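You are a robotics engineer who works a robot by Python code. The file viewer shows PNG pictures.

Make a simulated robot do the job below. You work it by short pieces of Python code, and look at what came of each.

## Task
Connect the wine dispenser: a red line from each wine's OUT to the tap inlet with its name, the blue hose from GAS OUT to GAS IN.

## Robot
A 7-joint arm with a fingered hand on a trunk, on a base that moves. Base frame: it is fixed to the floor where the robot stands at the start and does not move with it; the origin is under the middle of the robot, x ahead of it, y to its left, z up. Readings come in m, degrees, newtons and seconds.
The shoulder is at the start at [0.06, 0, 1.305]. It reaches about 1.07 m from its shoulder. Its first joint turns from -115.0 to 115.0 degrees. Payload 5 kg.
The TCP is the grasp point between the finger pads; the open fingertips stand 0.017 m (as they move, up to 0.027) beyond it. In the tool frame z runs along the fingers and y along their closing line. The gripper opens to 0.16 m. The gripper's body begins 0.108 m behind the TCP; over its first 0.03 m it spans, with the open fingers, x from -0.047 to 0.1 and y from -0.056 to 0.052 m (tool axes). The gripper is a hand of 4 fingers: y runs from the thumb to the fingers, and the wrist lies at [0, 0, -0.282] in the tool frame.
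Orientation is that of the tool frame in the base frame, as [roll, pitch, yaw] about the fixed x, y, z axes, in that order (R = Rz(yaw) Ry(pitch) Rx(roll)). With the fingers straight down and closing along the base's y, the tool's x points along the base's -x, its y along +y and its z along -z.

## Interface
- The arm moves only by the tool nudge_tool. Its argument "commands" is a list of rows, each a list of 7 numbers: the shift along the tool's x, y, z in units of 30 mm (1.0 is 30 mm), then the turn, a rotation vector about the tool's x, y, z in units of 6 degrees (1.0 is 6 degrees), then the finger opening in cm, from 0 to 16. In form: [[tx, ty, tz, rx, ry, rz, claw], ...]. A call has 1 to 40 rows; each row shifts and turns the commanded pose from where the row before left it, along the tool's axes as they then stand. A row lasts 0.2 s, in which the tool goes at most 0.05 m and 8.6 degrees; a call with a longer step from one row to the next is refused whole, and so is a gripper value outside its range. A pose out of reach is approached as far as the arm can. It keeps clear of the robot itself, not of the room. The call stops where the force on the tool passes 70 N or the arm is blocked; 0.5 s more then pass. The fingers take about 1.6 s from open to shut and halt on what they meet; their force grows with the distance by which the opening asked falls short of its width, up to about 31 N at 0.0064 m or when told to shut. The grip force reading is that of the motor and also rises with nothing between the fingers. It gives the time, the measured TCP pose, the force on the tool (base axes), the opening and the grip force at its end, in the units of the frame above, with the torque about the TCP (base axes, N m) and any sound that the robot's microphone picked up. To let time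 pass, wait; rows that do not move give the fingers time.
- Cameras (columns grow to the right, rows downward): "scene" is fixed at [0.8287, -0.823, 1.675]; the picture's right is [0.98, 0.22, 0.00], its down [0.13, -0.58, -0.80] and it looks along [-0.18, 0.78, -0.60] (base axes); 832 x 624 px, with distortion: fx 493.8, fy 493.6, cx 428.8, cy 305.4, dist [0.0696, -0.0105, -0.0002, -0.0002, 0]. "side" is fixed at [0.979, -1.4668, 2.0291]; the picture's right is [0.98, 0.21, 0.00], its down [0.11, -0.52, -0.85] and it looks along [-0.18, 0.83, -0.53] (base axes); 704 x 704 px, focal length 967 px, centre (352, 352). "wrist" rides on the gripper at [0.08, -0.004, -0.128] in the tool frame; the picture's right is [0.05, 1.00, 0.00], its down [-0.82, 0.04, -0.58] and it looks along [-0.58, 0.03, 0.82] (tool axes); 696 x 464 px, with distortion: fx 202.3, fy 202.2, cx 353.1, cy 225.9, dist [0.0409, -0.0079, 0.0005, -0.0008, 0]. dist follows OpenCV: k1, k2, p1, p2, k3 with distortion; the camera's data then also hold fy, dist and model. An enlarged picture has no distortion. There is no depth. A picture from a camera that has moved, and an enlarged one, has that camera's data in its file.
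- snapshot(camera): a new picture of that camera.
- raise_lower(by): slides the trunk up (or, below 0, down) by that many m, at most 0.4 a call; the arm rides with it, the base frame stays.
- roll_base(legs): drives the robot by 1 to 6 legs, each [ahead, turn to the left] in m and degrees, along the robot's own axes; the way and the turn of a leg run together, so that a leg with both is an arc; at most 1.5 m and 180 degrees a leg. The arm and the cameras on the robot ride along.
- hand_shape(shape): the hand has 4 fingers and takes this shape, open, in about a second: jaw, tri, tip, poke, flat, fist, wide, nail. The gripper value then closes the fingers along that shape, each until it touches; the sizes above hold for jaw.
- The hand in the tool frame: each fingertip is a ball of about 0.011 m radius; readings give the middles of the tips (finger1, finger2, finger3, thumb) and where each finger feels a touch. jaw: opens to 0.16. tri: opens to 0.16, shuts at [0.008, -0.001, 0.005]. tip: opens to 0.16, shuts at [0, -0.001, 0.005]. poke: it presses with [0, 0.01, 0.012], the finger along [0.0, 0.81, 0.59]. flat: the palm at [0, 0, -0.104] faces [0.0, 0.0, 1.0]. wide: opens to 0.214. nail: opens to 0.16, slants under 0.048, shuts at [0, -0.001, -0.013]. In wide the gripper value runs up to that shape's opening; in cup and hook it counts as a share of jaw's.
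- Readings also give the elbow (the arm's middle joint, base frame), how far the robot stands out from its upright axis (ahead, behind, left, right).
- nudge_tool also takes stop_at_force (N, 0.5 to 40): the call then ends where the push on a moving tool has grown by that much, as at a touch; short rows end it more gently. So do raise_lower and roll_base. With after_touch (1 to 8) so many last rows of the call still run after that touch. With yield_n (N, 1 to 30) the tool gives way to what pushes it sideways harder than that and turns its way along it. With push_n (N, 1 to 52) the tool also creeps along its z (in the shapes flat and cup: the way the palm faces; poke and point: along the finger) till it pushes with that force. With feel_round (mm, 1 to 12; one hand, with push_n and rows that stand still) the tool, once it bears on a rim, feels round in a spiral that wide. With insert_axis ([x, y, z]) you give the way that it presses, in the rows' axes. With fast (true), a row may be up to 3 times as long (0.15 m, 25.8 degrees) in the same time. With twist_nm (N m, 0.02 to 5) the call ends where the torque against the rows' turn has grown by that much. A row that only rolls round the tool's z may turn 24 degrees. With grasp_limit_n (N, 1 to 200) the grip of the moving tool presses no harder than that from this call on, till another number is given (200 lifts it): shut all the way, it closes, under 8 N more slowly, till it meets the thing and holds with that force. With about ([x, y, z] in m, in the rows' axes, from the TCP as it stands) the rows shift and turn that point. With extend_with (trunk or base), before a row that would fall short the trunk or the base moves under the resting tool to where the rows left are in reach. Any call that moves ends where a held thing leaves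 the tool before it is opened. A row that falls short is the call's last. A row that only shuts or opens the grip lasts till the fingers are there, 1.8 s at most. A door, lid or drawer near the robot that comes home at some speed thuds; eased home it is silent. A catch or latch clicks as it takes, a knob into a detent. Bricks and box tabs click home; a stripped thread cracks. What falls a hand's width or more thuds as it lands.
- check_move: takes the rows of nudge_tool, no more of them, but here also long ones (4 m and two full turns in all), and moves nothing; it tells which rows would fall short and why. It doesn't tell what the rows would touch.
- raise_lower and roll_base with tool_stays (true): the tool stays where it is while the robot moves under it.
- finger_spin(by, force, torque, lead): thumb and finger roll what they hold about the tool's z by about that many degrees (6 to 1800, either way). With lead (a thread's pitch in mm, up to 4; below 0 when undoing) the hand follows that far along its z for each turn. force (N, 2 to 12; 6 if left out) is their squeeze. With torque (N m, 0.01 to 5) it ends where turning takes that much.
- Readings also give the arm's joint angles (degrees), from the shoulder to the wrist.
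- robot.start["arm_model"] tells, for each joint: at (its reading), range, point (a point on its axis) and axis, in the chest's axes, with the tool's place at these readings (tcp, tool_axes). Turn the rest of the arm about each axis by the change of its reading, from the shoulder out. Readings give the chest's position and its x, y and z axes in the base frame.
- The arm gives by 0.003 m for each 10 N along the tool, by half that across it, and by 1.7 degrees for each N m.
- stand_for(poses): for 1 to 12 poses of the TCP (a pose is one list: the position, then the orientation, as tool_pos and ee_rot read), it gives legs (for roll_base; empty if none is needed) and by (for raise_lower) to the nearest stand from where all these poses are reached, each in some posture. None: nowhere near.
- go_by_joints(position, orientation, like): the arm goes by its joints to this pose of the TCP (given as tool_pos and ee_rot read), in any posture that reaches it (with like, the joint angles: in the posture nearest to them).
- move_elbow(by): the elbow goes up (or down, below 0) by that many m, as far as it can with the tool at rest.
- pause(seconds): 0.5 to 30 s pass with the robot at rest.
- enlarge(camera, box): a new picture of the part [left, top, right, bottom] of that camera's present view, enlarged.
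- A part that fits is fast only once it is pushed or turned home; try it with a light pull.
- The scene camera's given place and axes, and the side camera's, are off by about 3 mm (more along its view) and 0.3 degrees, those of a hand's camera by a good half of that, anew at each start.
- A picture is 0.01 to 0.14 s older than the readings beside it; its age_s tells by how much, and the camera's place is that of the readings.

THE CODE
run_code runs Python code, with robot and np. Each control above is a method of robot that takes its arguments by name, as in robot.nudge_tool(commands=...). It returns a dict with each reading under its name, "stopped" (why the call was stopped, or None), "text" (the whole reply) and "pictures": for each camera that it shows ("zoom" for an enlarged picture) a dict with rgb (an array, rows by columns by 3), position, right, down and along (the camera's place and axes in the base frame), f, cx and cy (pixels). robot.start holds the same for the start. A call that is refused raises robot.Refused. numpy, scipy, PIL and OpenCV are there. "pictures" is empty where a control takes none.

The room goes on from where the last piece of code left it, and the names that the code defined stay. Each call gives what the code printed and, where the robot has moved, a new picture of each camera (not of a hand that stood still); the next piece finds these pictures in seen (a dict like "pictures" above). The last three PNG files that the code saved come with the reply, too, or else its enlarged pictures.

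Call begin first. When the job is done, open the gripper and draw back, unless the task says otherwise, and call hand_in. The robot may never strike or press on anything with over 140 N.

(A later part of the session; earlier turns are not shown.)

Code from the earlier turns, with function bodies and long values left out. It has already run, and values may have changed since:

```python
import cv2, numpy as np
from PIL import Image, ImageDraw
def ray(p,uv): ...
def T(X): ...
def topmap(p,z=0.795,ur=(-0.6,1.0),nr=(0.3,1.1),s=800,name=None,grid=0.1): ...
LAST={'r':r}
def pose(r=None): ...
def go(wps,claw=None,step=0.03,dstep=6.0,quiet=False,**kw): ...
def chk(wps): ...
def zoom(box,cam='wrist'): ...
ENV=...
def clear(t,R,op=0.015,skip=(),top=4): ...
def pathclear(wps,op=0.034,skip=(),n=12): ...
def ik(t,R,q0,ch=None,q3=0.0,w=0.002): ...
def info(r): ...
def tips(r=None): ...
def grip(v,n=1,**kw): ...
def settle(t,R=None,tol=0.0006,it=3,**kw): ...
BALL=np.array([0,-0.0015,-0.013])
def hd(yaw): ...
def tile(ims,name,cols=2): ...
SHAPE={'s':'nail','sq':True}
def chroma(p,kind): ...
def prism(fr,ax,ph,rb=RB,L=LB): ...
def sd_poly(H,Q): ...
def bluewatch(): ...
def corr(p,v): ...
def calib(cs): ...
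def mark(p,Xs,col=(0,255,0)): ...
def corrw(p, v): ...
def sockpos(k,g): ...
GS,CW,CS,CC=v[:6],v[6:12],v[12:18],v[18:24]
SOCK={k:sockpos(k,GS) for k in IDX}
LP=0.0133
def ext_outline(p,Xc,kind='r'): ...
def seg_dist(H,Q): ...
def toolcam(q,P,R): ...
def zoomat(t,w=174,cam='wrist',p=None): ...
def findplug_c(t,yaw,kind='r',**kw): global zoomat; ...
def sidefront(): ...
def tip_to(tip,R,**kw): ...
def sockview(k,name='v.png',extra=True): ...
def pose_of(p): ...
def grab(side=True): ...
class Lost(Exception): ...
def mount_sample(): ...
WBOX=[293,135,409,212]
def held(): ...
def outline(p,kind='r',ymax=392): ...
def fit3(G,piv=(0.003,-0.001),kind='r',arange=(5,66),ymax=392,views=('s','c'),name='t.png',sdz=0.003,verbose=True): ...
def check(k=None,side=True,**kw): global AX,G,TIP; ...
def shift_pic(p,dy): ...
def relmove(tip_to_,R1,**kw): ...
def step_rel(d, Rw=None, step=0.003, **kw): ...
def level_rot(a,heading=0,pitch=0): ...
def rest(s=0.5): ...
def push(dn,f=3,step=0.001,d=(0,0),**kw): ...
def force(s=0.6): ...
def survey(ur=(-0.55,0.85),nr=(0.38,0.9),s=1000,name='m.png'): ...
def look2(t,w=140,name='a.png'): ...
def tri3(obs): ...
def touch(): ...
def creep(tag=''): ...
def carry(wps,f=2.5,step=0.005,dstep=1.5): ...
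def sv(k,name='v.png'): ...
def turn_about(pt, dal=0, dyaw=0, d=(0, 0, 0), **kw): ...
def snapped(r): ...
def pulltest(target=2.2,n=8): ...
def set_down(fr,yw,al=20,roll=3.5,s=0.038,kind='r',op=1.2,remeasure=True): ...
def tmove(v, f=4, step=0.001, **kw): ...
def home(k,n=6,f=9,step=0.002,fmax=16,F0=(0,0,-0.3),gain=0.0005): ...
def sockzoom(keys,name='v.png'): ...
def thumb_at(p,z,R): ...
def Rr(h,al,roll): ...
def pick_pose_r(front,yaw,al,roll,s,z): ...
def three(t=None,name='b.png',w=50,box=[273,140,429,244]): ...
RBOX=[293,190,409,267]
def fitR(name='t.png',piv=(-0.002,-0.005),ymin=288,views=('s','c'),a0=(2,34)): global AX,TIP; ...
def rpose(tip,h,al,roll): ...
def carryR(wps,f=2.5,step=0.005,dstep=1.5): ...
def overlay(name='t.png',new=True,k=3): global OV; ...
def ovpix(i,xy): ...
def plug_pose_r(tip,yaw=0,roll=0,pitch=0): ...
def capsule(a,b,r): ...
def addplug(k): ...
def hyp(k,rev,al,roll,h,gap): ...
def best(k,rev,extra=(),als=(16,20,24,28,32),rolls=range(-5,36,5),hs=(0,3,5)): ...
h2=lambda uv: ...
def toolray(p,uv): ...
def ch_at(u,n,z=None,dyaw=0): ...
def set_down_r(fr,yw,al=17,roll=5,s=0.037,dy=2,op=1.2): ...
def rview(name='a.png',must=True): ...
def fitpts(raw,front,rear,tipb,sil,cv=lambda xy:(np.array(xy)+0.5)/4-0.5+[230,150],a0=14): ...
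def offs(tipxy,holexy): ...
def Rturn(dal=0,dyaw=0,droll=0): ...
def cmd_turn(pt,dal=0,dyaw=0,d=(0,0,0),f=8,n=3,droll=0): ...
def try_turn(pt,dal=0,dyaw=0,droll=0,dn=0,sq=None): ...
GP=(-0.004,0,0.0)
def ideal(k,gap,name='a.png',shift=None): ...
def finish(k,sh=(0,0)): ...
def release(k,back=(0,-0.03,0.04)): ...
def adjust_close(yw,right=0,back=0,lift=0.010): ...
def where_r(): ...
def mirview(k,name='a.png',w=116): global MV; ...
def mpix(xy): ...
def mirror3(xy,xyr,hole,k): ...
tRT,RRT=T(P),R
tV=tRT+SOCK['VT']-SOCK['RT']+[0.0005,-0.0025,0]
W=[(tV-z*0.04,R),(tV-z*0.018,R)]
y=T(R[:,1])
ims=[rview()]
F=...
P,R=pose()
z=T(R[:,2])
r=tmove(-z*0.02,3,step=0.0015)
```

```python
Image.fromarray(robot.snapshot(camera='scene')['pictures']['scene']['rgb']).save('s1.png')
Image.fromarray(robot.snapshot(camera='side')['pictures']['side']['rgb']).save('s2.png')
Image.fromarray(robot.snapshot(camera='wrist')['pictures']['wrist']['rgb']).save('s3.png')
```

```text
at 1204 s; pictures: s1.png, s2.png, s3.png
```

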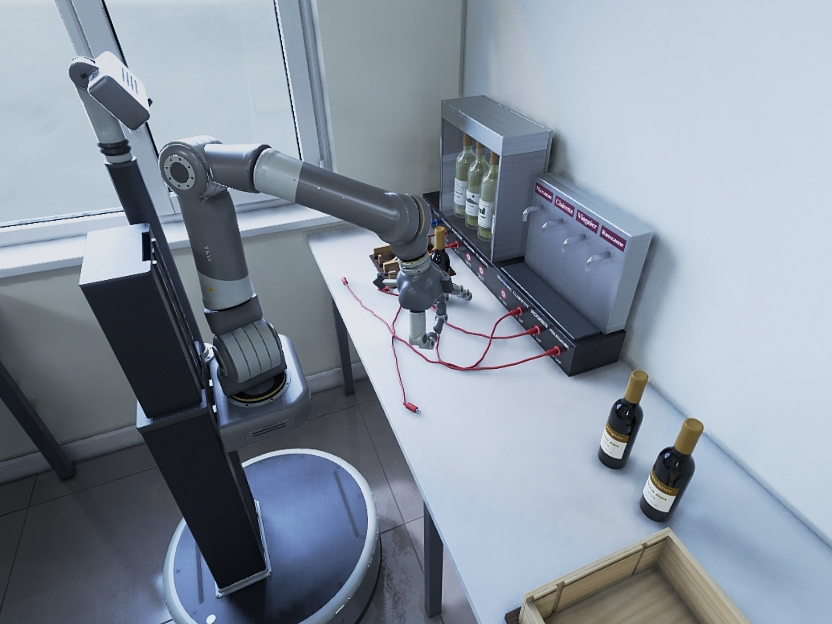

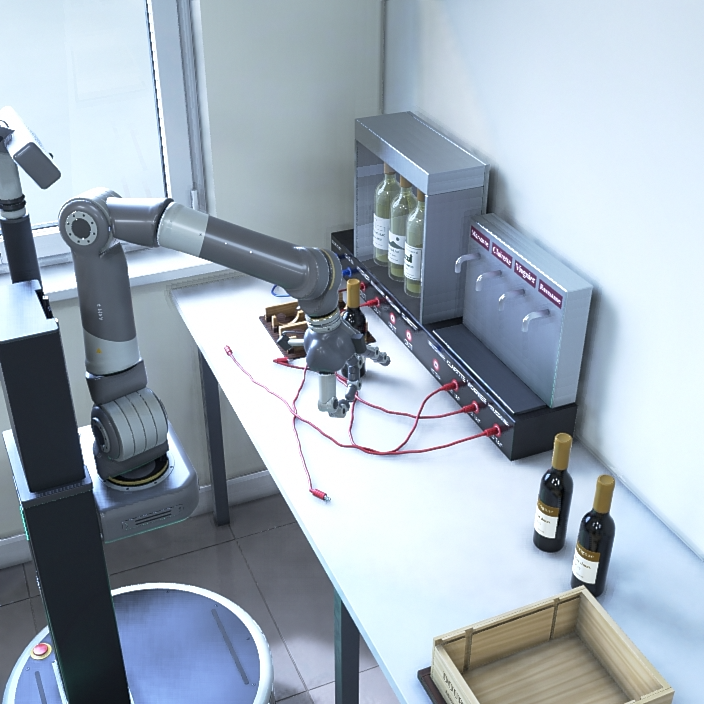

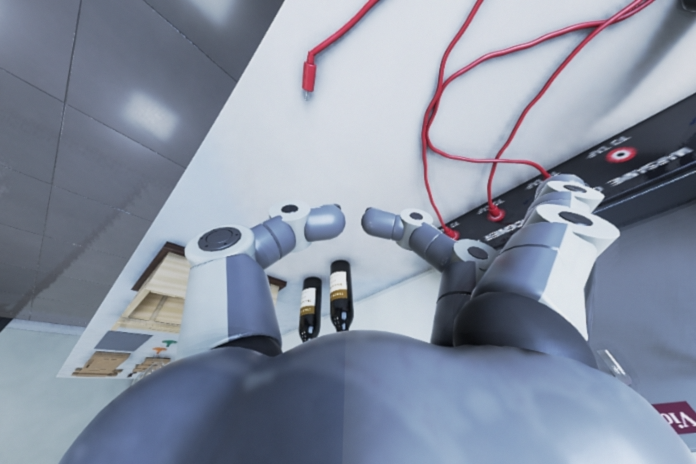

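```python
sockzoom(['CT','VT','RT'])
survey()
print(BALL,LP,RBOX,WBOX)
```

```text
[ 0.     -0.0015 -0.013 ] 0.0133 [293, 190, 409, 267] [293, 135, 409, 212]
at 1204 s; pictures: v.png, m.png
```

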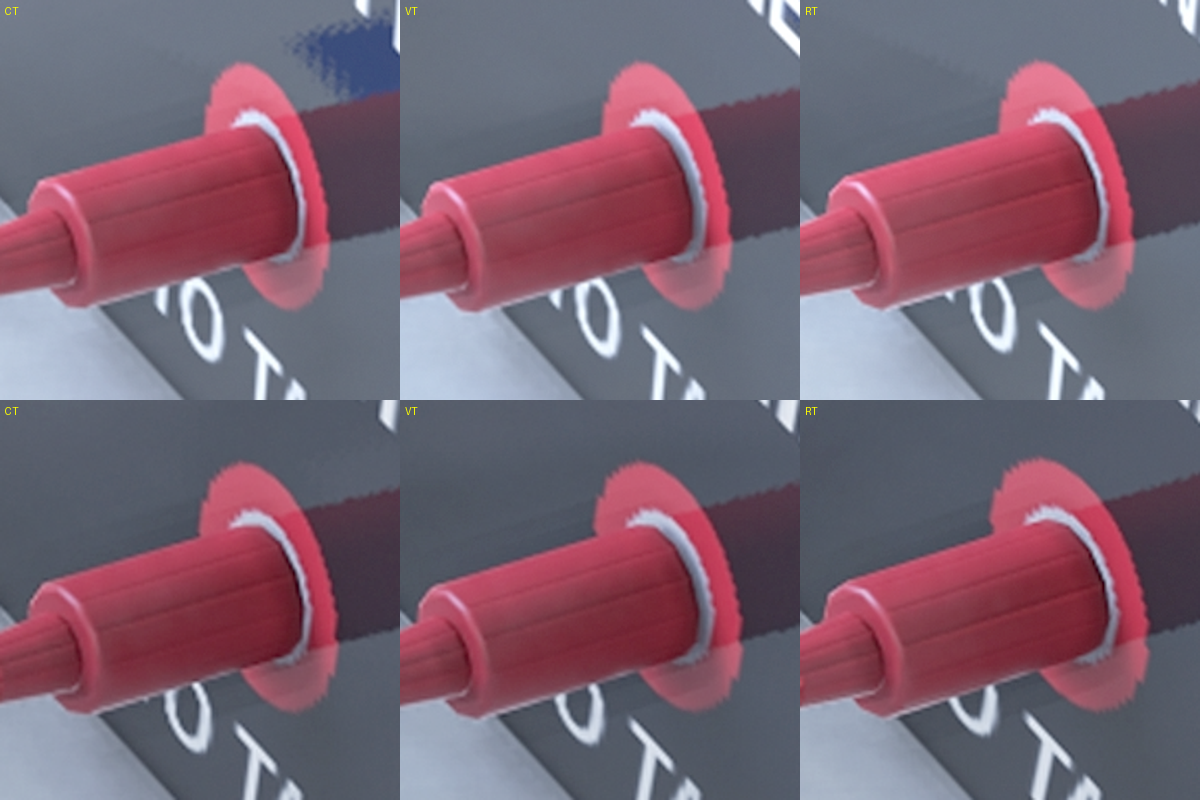

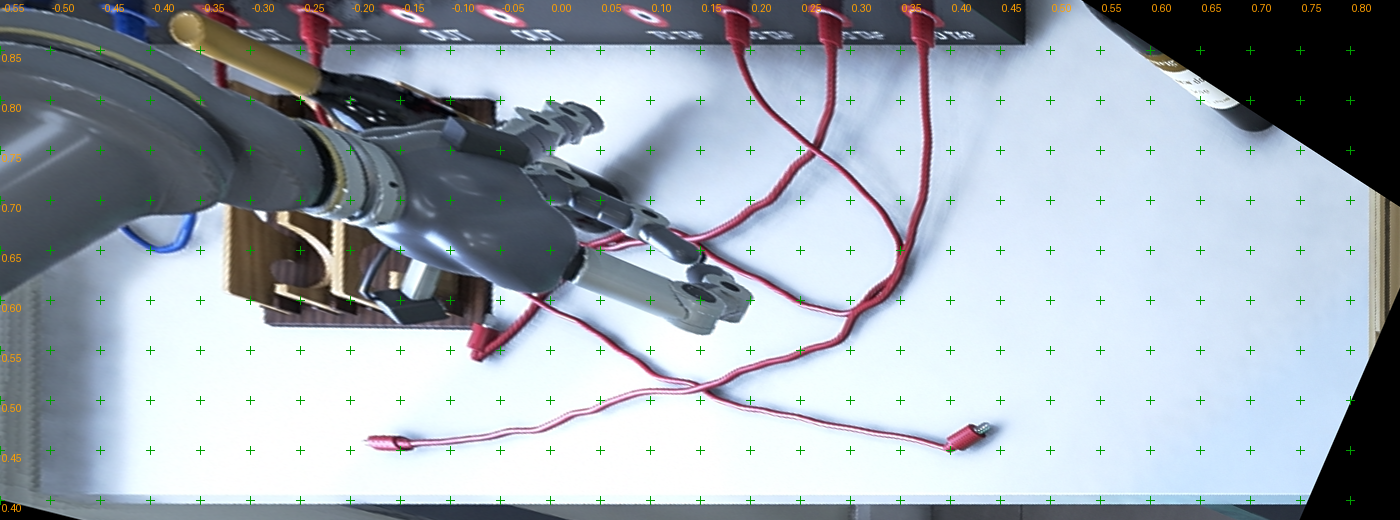

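```python
print([(j.get('range')) for j in robot.start['arm_model']['joints']] if 'joints' in robot.start['arm_model'] else robot.start['arm_model'])
best('RO',True,als=(14,16,18,20,24),rolls=range(5,36,5))
best('MT',True,als=(16,18,20,24),rolls=range(0,26,5))
fr=np.array([-0.17,0.455]);yw=88
W=[((0.2,0.45,1.02),Rr(20,15,5)),pick_pose_r(fr,yw,18,5,-0.005,0.95),pick_pose_r(fr,yw,18,5,-0.005,0.875),pick_pose_r(fr,yw,19,5,0.037,0.814)]
SHAPE['sq']=False
pathclear(W,0.011,skip=('table',));chk(W)
q=np.array(LAST['r']['joint angles'],float)
for w in W+[hyp('RO',True,18,22,3,0)]:
    q,e=ik(w[0],w[1],q);print(q.round(),round(e,4))
```

```text
{'at': [11.01, 5.9, -18.68, 93.79, -27.42, 96.68, -149.25], 'range': [[-112.0, 112.0], [-18.0, 155.0], [-147.0, 147.0], [2.0, 147.0], [-164.0, 164.0], [-164.0, 164.0], [-172.0, 172.0]], 'point': [[0.06, 0.0, -0.0999], [0.06, 0.0, 0.0001], [0.0717, -0.0023, 0.1155], [0.1331, -0.0272, 0.3811], [0.2469, -0.0912, 0.3996], [0.4755, -0.2227, 0.356], [0.4756, -0.2227, 0.286]], 'axis': [[0.0, 0.0, -1.0], [0.191, 0.9816, 0.0], [0.1008, -0.0197, 0.9947], [0.4938, 0.869, -0.0329], [0.8552, -0.4921, -0.1628], [0.7444, 0.4426, -0.5], [0.0002, 0.0, -1.0]], 'slides': [False, False, False, False, False, False, False], 'tcp': [0.4756, -0.2227, 0.0743], 'tool_axes': [[-1.0, 0.0002, -0.0002], [0.0002, 1.0, 0.0], [0.0002, 0.0, -1.0]]}
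RO rev ()
    (0.6, 16, 20, 5, (0.6, 'board4', 'f2'), (1.1, 'cab', 'box'), (4.6, 'board2', 'f1'))
    (0.5, 16, 15, 5, (0.5, 'board4', 'f2'), (0.6, 'board2', 'f1'), (0.6, 'board2', 'f1'))
    (0.3, 18, 20, 5, (0.3, 'board4', 'f2'), (3.4, 'panel', 'f3'), (3.7, 'board2', 'f1'))
    (0.2, 16, 20, 3, (0.8, 'board4', 'f2'), (0.2, 'panel', 'f3'), (3.6, 'board2', 'f1'))
MT rev ()
    (4.4, 24, 0, 5, (17.1, 'bottle', 'f1'), (4.4, 'panel', 'f3'), (6.9, 'table', 'f1'))
    (4.3, 24, 5, 5, (18.3, 'bottle', 'f1'), (4.3, 'panel', 'f3'), (9.6, 'panel', 'f3'))
    (4.2, 20, 0, 5, (19.0, 'bottle', 'f1'), (4.2, 'panel', 'f3'), (8.8, 'table', 'f1'))
    (4.2, 24, 10, 5, (19.6, 'bottle', 'f1'), (4.2, 'panel', 'f3'), (9.5, 'panel', 'f3'))
clear [(197.8, 'bottle', 'f3'), (128.3, 'board2', 'thumb'), (77.8, 'board3', 'thumb'), (50.3, 'plate', 'thumb')]
would fall short: row 2, 3, 4, 5, 6, 7, 8, 9, 10 (row 2: joint 2 at its end (1 is at the shoulder); short by 0.062 m and 17.0 degrees; another posture of the arm reaches the last pose; with extend_with the robot looks for a place from which the rows are in reach)
fingertips at the last pose, as now bent (base frame): [[0.202, 0.275, 0.815], [0.277, 0.36, 0.812], [0.172, 0.323, 0.834], [0.306, 0.378, 0.811]]
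[   4.  -29.    0.  127.  -13.   84. -138.] 0.0
[ -43.    7.    0.  107.    0.   67. -159.] 0.0
[ -43.   11.    0.  113.    7.   55. -160.] 0.0
[ -39.   12.    0.  123.   16.   45. -169.] 0.0
[-19.  35.   0.  84.  11.  44. -95.] 0.0
at 1204 s; pictures: scene, wrist, side
```

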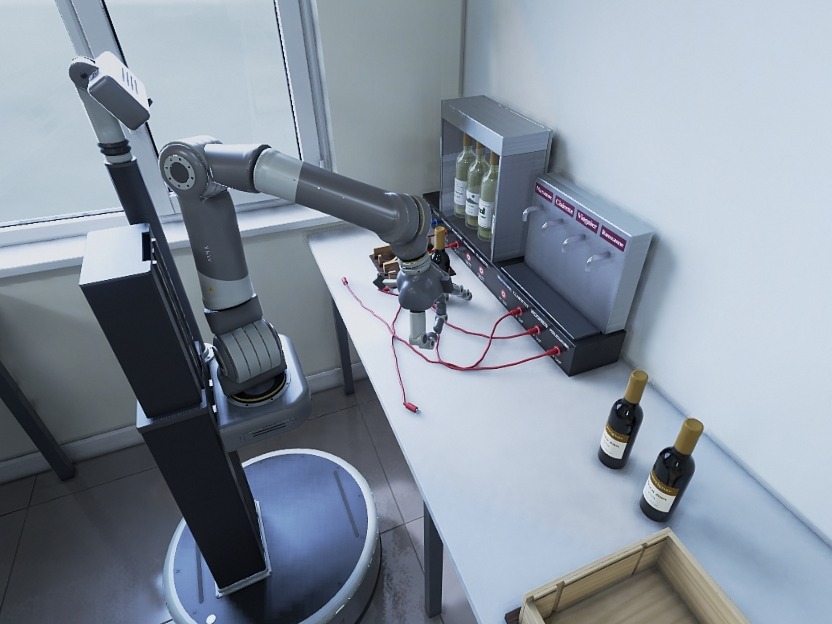

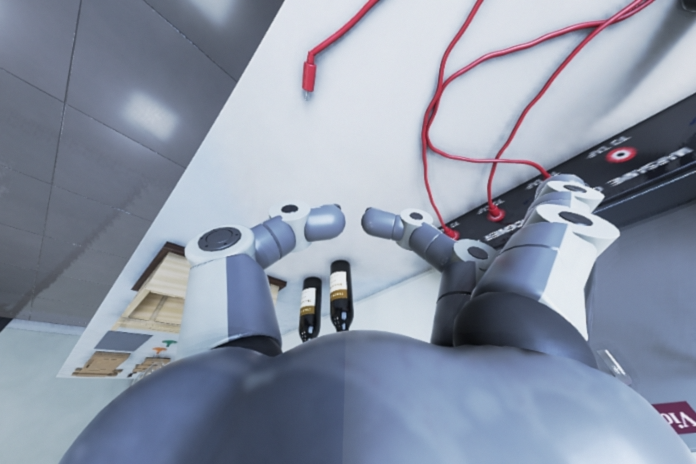

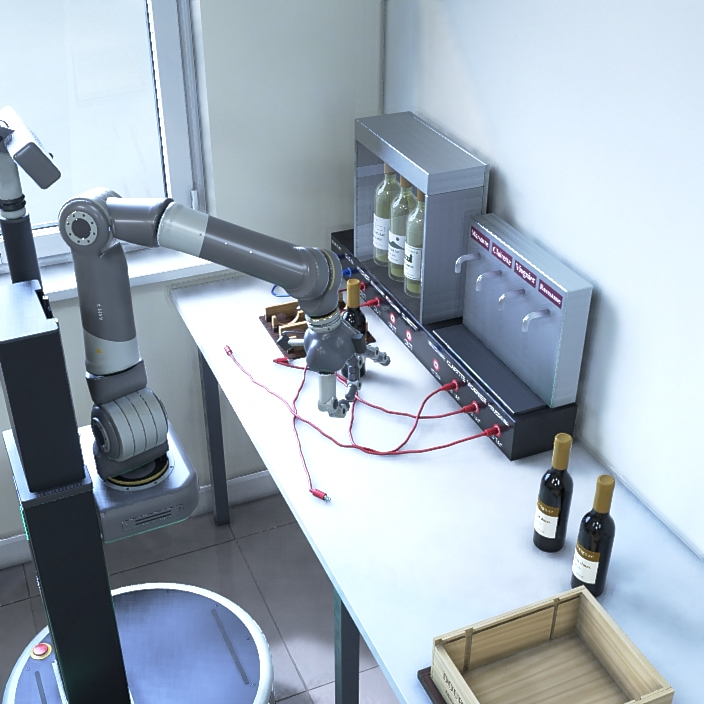

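```python
W0=[((0.36,0.60,1.10),Rr(-20,15,5)),((0.16,0.62,1.12),Rr(10,15,0)),((-0.02,0.58,1.10),Rr(30,10,0))]
W1=[pick_pose_r(fr,yw,18,5,-0.005,0.98),pick_pose_r(fr,yw,18,5,-0.005,0.875),pick_pose_r(fr,yw,19,5,0.037,0.814)]
pathclear(W0+W1,0.011,skip=('table',));r=chk(W0+W1)
```

```text
clear [(202.9, 'bottle', 'f1'), (108.2, 'bottle', 'f3'), (104.3, 'bottle', 'thumb'), (106.0, 'bottle', 'thumb'), (77.8, 'board3', 'thumb'), (50.3, 'plate', 'thumb')]
every row is in reach
fingertips at the last pose, as now bent (base frame): [[0.202, 0.275, 0.815], [0.277, 0.36, 0.812], [0.172, 0.323, 0.834], [0.306, 0.378, 0.811]]
at 1204 s; pictures: scene, wrist, side
```

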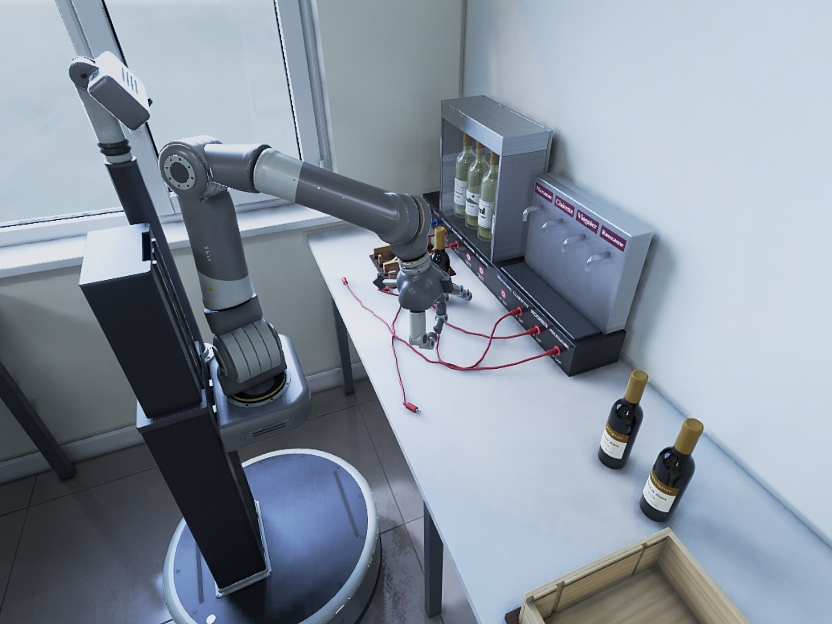

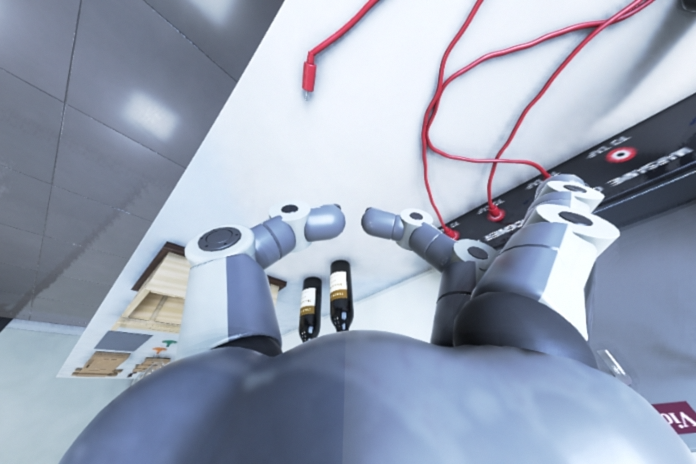

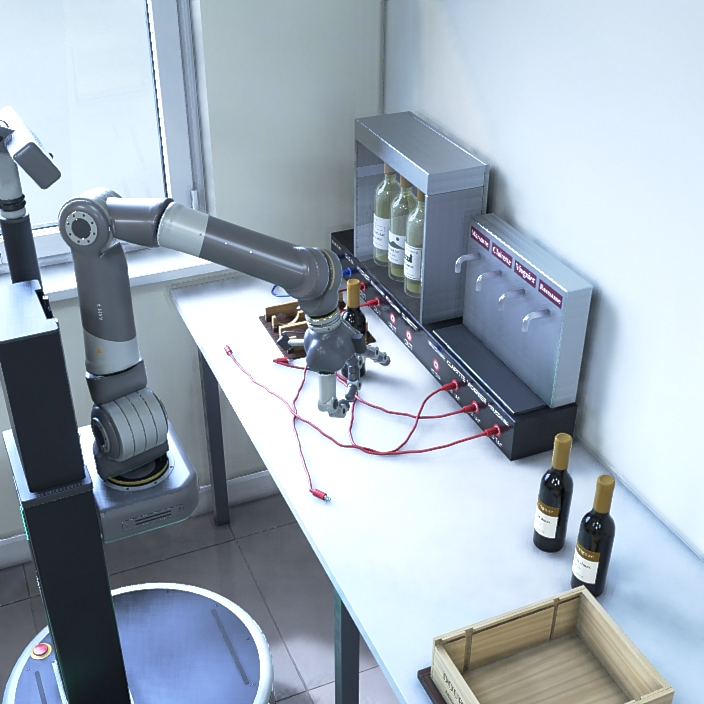

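```python
r=go(W0[:2],step=0.02,dstep=4);info(r);rest()
p=corrw(zoomat((0.05,0.63,0.803),300),CW)
topmap(p,z=0.803,ur=(-0.25,0.4),nr=(0.42,0.86),s=1800,name='a.png',grid=0.05)
survey(ur=(-0.35,0.5),s=1500)
```

```text
t 1207.7 stop: None | T [0.1588 0.6196 1.1199] z [-0.0423  0.2502 -0.9673] x [ 0.168  -0.9526 -0.2538] | F [ 0.7 -0.1 -0.9] open 0.011 gf 0.0 q [55.9, -7.3, 57.0, 91.1, -20.1, 93.6, -125.2]
   elbow [0.1968 0.1582 1.3331] chest [0.2394 0.0897 0.9472] head [0.2155, -0.1459, 37.4]
at 1208 s; pictures: scene, wrist, side, a.png, m.png
```

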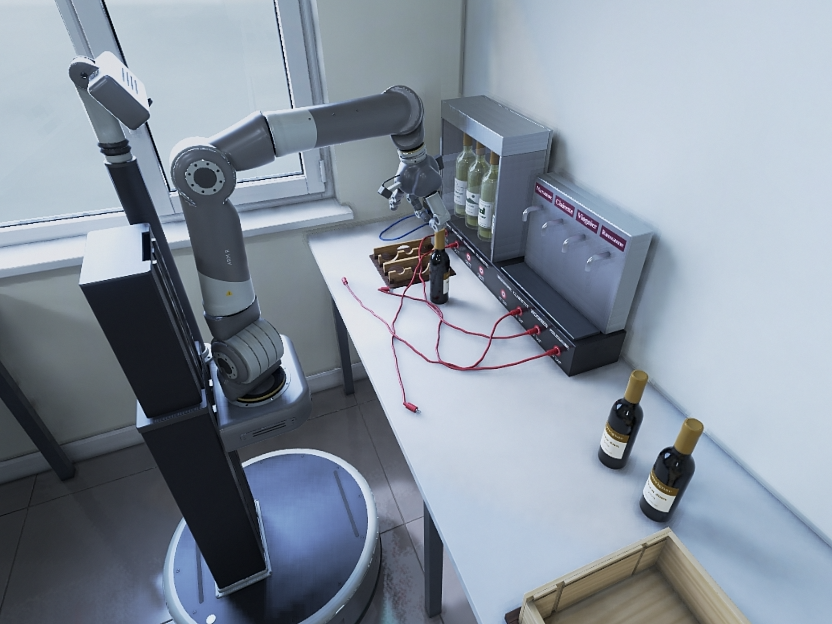

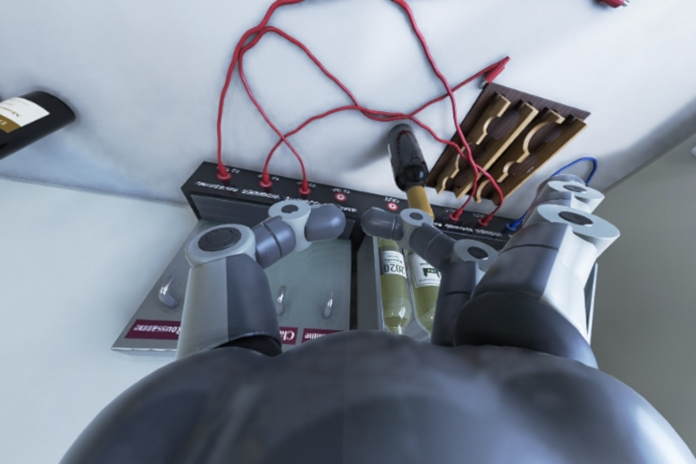

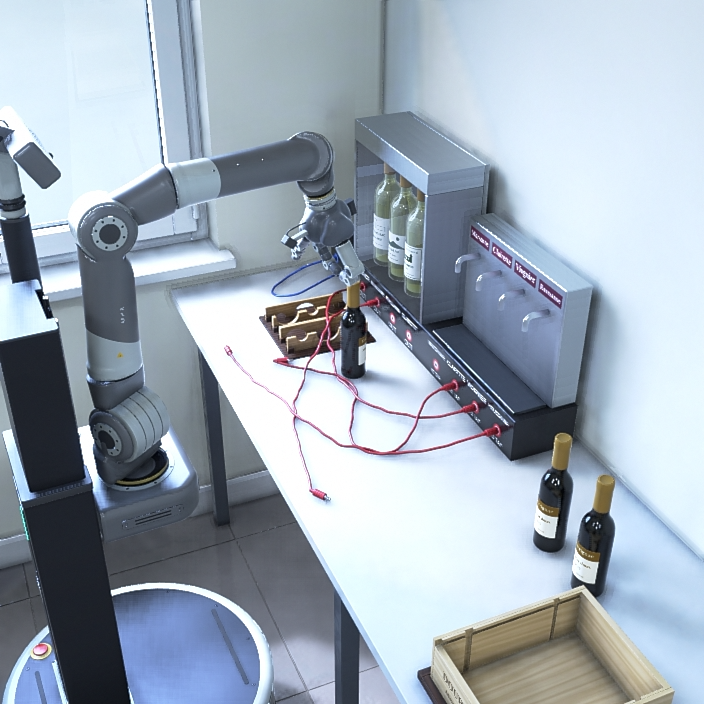

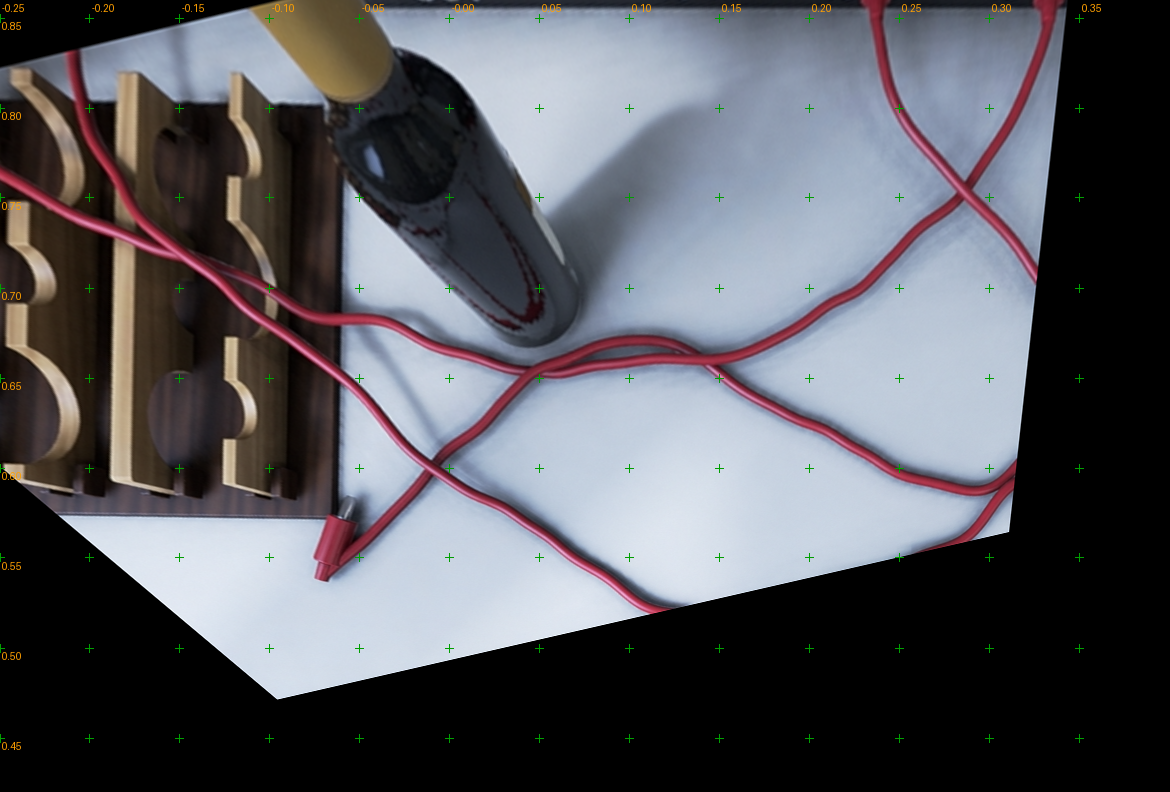

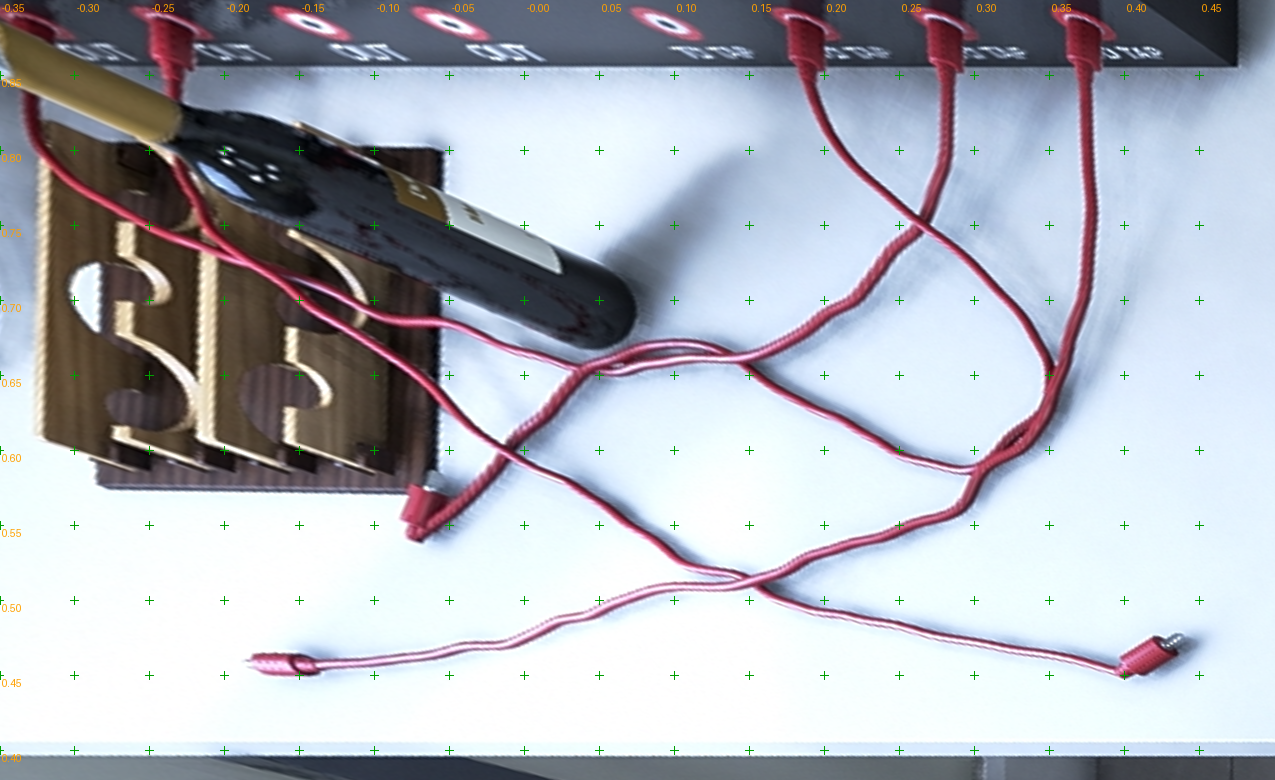

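```python
r=go(W0[2:]+W1[:1],step=0.02,dstep=4);info(r)
r=go(W1[1:2],step=0.008,dstep=3,stop_at_force=5);info(r);rest()
o=findplug_c(fr-hd(yw)[:2]*0.013,yw,'r',w=116);print(o)
```

```text
t 1213.6 stop: None | T [-0.1779  0.4525  0.9669] z [-0.3074 -0.0713 -0.9489] x [ 0.9511 -0.0548 -0.304 ] | F [-0.1  0.1  0.9] open 0.011 gf 0.0 q [24.9, 24.4, 85.0, 103.9, -33.1, 71.3, -133.2]
   elbow [0.264  0.3161 1.2999] chest [0.2392 0.0894 0.9475] head [0.2155, -0.1459, 37.4]
t 1218.1 stop: None | T [-0.18    0.4531  0.8584] z [-0.306  -0.0726 -0.9493] x [ 0.9515 -0.0565 -0.3024] | F [0.4 0.9 0.3] open 0.011 gf 0.1 q [16.8, 30.2, 75.0, 113.0, -35.9, 55.0, -124.2]
   elbow [0.2557 0.3551 1.2789] chest [0.2392 0.0897 0.9475] head [0.2155, -0.1459, 37.4]
plug front [-0.1684  0.4535] yaw 91.1 len 28.5 width 13.9
(array([-0.1684,  0.4535]), np.float64(91.05891523526914))
at 1219 s; pictures: scene, wrist, side, m.png
```

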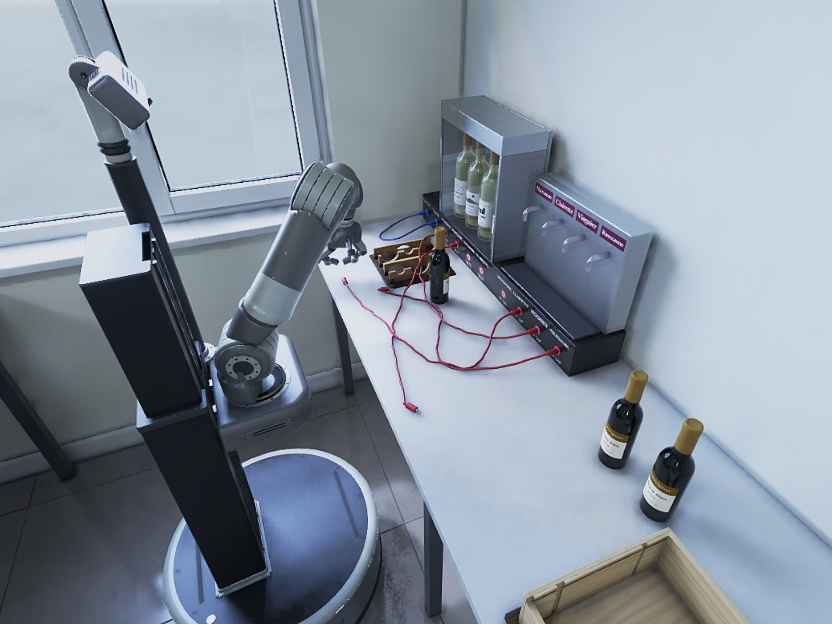

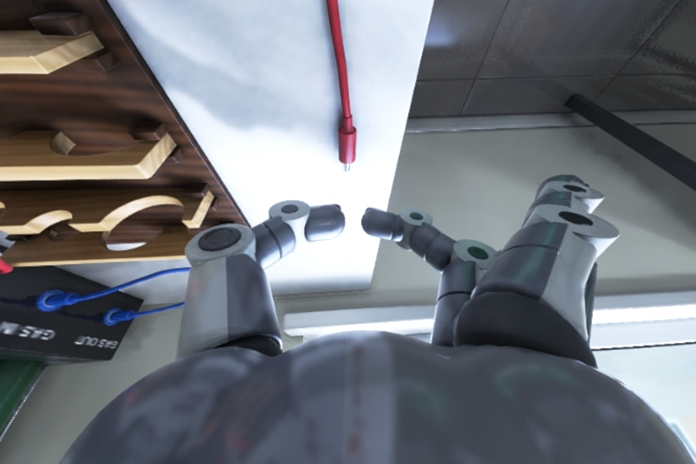

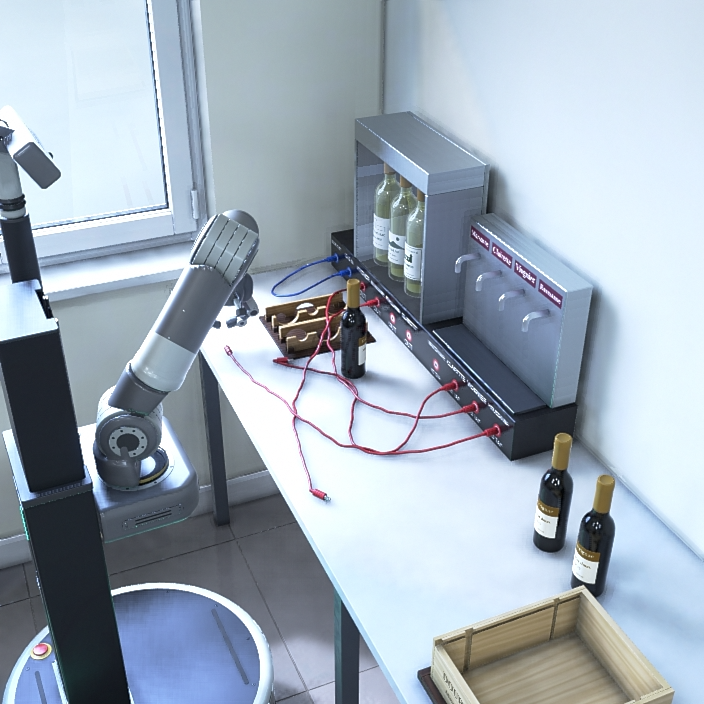

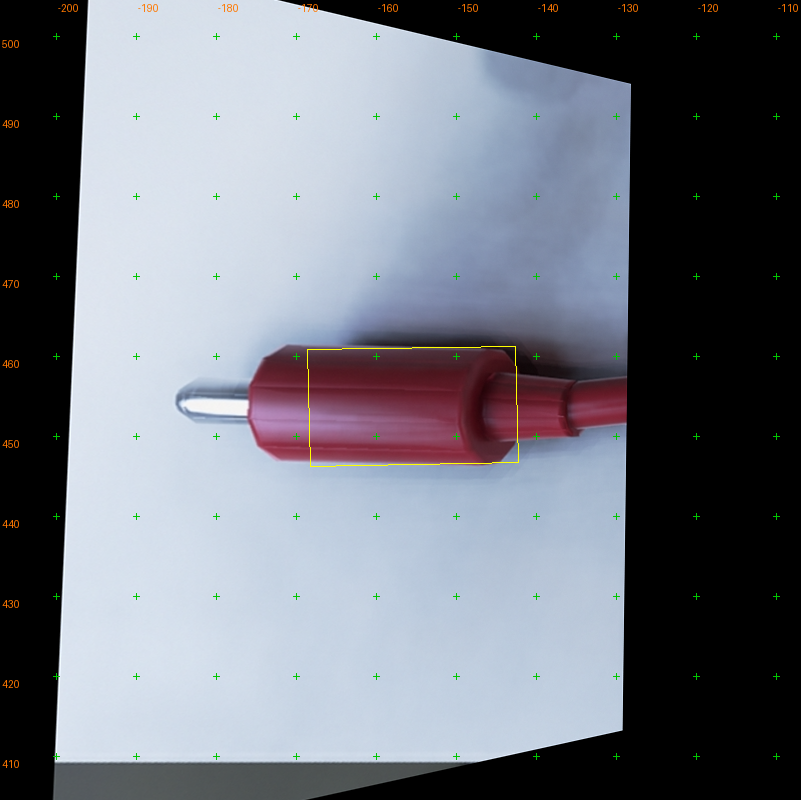

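```python
fr=np.array([-0.171,0.4542]);yw=89.5
pp=set_down_r(fr,yw,al=19,roll=5,s=0.037,dy=3)
r=tmove([0,0,-0.012],2.2);force();print(tips())
right,back=where_r();print(right,back)
rview().save('b.png')
```

```text
clear at table [(49.1, 'plate', 'thumb'), (53.0, 'board3', 'thumb'), (56.8, 'board4', 'thumb')]
t 1224.7 stop: None | T [-0.1386  0.4505  0.8117] z [-0.3204 -0.0865 -0.9433] x [ 0.9466  0.0083 -0.3223] | F [ 0.4 -0.7  0.3] open 0.0123 gf 0.0 q [23.0, 33.0, 75.4, 121.0, -36.8, 47.2, -127.6]
t 1227.7 stop: stopped in row 12: the force on the tool changed by as much as was asked; the commanded pose now lies on the row's line, as far along as the tool got | T [-0.1384  0.4518  0.8021] z [-0.3204 -0.0865 -0.9433] x [ 0.9466  0.0083 -0.3223] | F [-0.   1.1  1.7] open 0.0123 gf 0.0 q [21.7, 33.6, 73.9, 121.2, -37.5, 45.9, -126.7]
    touch: [-, -, -, [0.0082, -0.0208, -0.0011]] | stopped in row 12: the force on the tool changed by as much as was asked; the commanded pose now lies on the row's line, as far along as the tool got
   at [-0.1378  0.4512  0.801 ] mean F [ 0.1 -0.   1.5] torque [-0.01 -0.02  0.01] gf 0.0 ['touch: [-, -, -, [0.0081, -0.0201, -0.0017]]']
[[-0.101   0.3285  0.8157]
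 [-0.1332  0.4347  0.8139]
 [-0.1571  0.3281  0.8347]
 [-0.1339  0.4719  0.8123]]
cable x 328.0 front y 331
0.004285714285714286 0.005813953488372093
   F [0.5 0.2 2.9] gf 0.0 idle y 0.125 touch: [-, -, -, [0.0081, -0.0201, -0.0017]]
at 1228 s; pictures: scene, wrist, side, a.png, b.png
```

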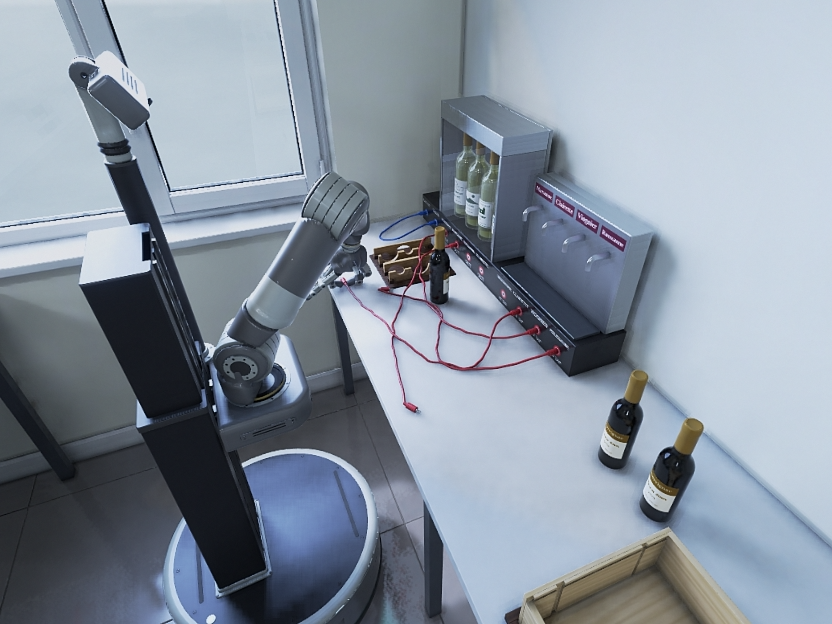

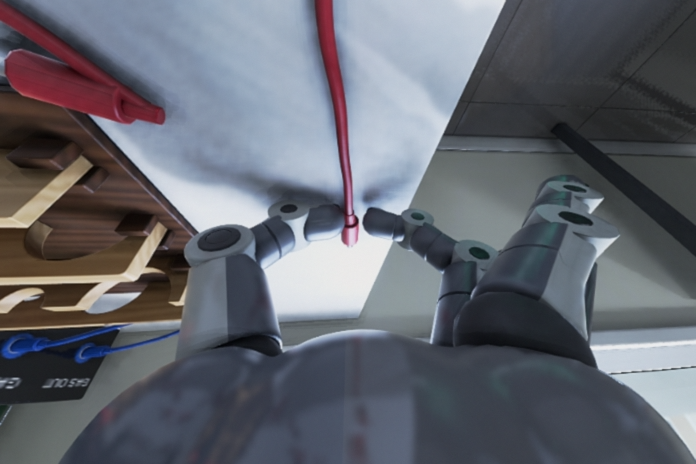

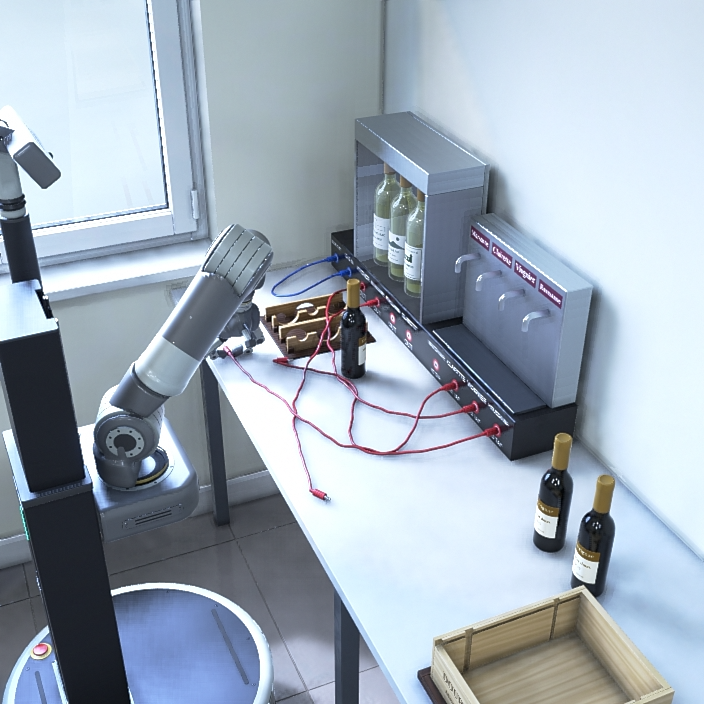

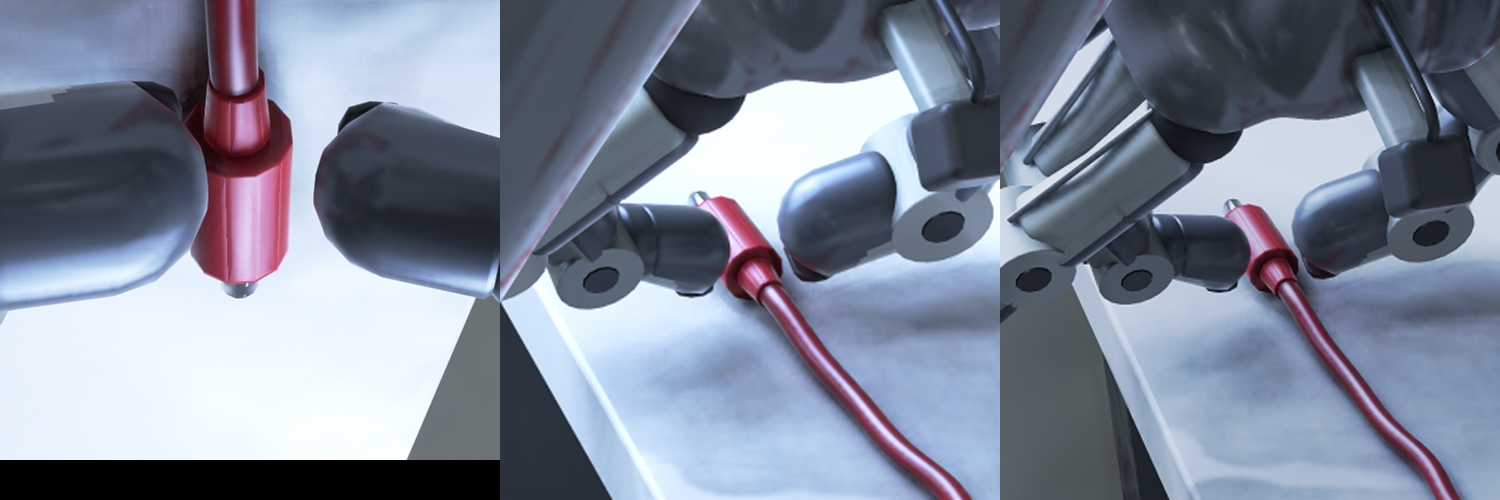

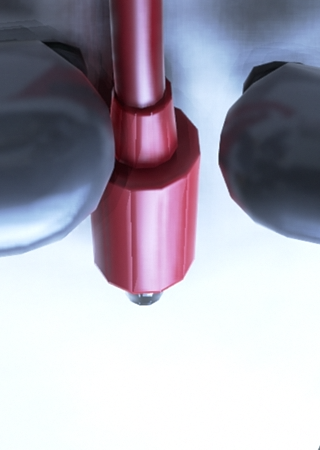

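```python
p=corrw(zoom(RBOX),CW);c=chroma(p,'r');m=c>0.16
yb=np.nonzero(m[:,260:440].sum(1)>30)[0].max();xs=np.nonzero(m[yb-30])[0];print(yb,xs.min(),xs.max())
for y in (yb,356):
    o,d=ray(p,((xs.min()+xs.max())/2,y));X=T(o+d*(0.8140-o[2])/d[2]);print(y,X, 's',(tips()[[1,3],0].mean()-X[0]))
sc=robot.snapshot(camera='side')
look2((-0.15,0.453,0.807),60)
```

```text
331 300 386
331 [-0.1672  0.4518  0.814 ] s 0.033659983230931334
356 [-0.1743  0.4513  0.814 ] s 0.04075950652239174
at 1228 s; pictures: a.png
```

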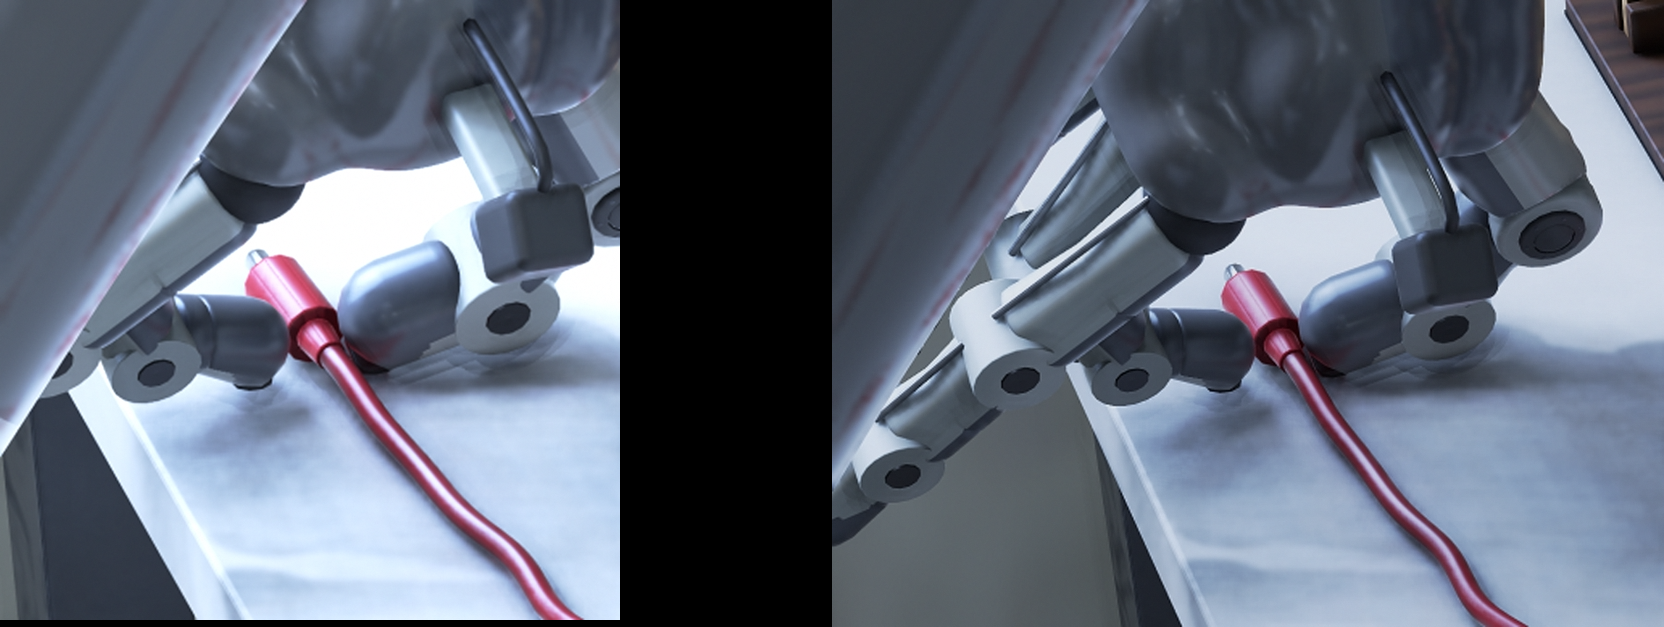

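```python
adjust_close(yw,0.0033,0.0033,lift=0.012)
grip(0,2,grasp_limit_n=5);rview().save('b.png');print(tips())
```

```text
t 1231.9 stop: stopped in row 4: the force on the tool changed by as much as was asked; the commanded pose now lies on the row's line, as far along as the tool got | T [-0.1369  0.4534  0.8017] z [-0.3204 -0.0865 -0.9433] x [ 0.9466  0.0083 -0.3223] | F [ 0.9 -0.1  1.5] open 0.0127 gf 0.1 q [22.2, 33.7, 74.1, 121.3, -37.5, 46.1, -127.1]
    touch: [-, -, -, [0.0081, -0.0202, -0.0024]] | stopped in row 4: the force on the tool changed by as much as was asked; the commanded pose now lies on the row's line, as far along as the tool got
   at [-0.1368  0.4533  0.8018] mean F [-0.2  0.1  2. ] torque [ 0.04 -0.01  0.02] gf 0.0 ['touch: [-, -, -, [0.0081, -0.0207, -0.0023]]']
   F [0.9 0.2 1.6] gf 0.0 idle y 0.125 touch: [-, -, -, [0.0081, -0.0207, -0.0023]]
t 1233.9 stop: None | T [-0.1369  0.4534  0.8016] z [-0.3219 -0.09   -0.9425] x [ 0.946   0.0083 -0.3239] | F [0.5 0.5 0.8] open 0.0014 gf 2.8 q [22.2, 33.7, 74.1, 121.3, -37.5, 46.1, -127.1]
    mean force: [0.47, -0.12, 1.78] | touch: [-, [-0.0013, 0.0029, -0.0059], -, [0.0016, -0.0089, -0.0046]]
   at [-0.1369  0.4534  0.8016] mean F [0.5 0.  1.4] torque [ 0.02 -0.03  0.  ] gf 3.1 ['touch: [-, [-0.0006, 0.0026, -0.0055], -, [0.0003, -0.0077, -0.0053]]']
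   F [ 0.4 -0.1  1.6] gf 3.1 idle y 0.113 touch: [-, [-0.0006, 0.0026, -0.0055], -, [0.0003, -0.0077, -0.0053]]
   at [-0.1358  0.4558  0.8123] mean F [ 0.4 -0.3  0.1] torque [-0.    0.03  0.01] gf 3.4 ['touch: [-, [-0.0007, 0.0037, -0.0059], -, [-0.0015, -0.0038, -0.0045]]']
   F [ 1.  -0.5  0. ] gf 3.4 idle y 0.113 touch: [-, [-0.0007, 0.0037, -0.0059], -, [-0.0015, -0.0038, -0.0045]]
t 1237.4 stop: None | T [-0.1358  0.4558  0.8123] z [-0.3219 -0.09   -0.9425] x [ 0.946   0.0083 -0.3239] | F [-0.   0.1 -0.4] open 0.001 gf 2.6 q [23.7, 33.1, 75.8, 120.6, -36.9, 48.0, -128.4]
    mean force: [0.07, -0.18, -0.1] | touch: [-, [-0.0009, 0.0026, -0.0054], -, [-0.0015, -0.0039, -0.005]]
   F [-0.   0.1 -0.4] gf 2.6 idle y 0.113 touch: [-, [-0.0009, 0.0026, -0.0054], -, [-0.0015, -0.0039, -0.005]]
[[-0.1006  0.3444  0.8168]
 [-0.1321  0.4455  0.8237]
 [-0.1585  0.3453  0.8362]
 [-0.1312  0.4713  0.8239]]
at 1237 s; pictures: scene, wrist, side, a.png, b.png
```

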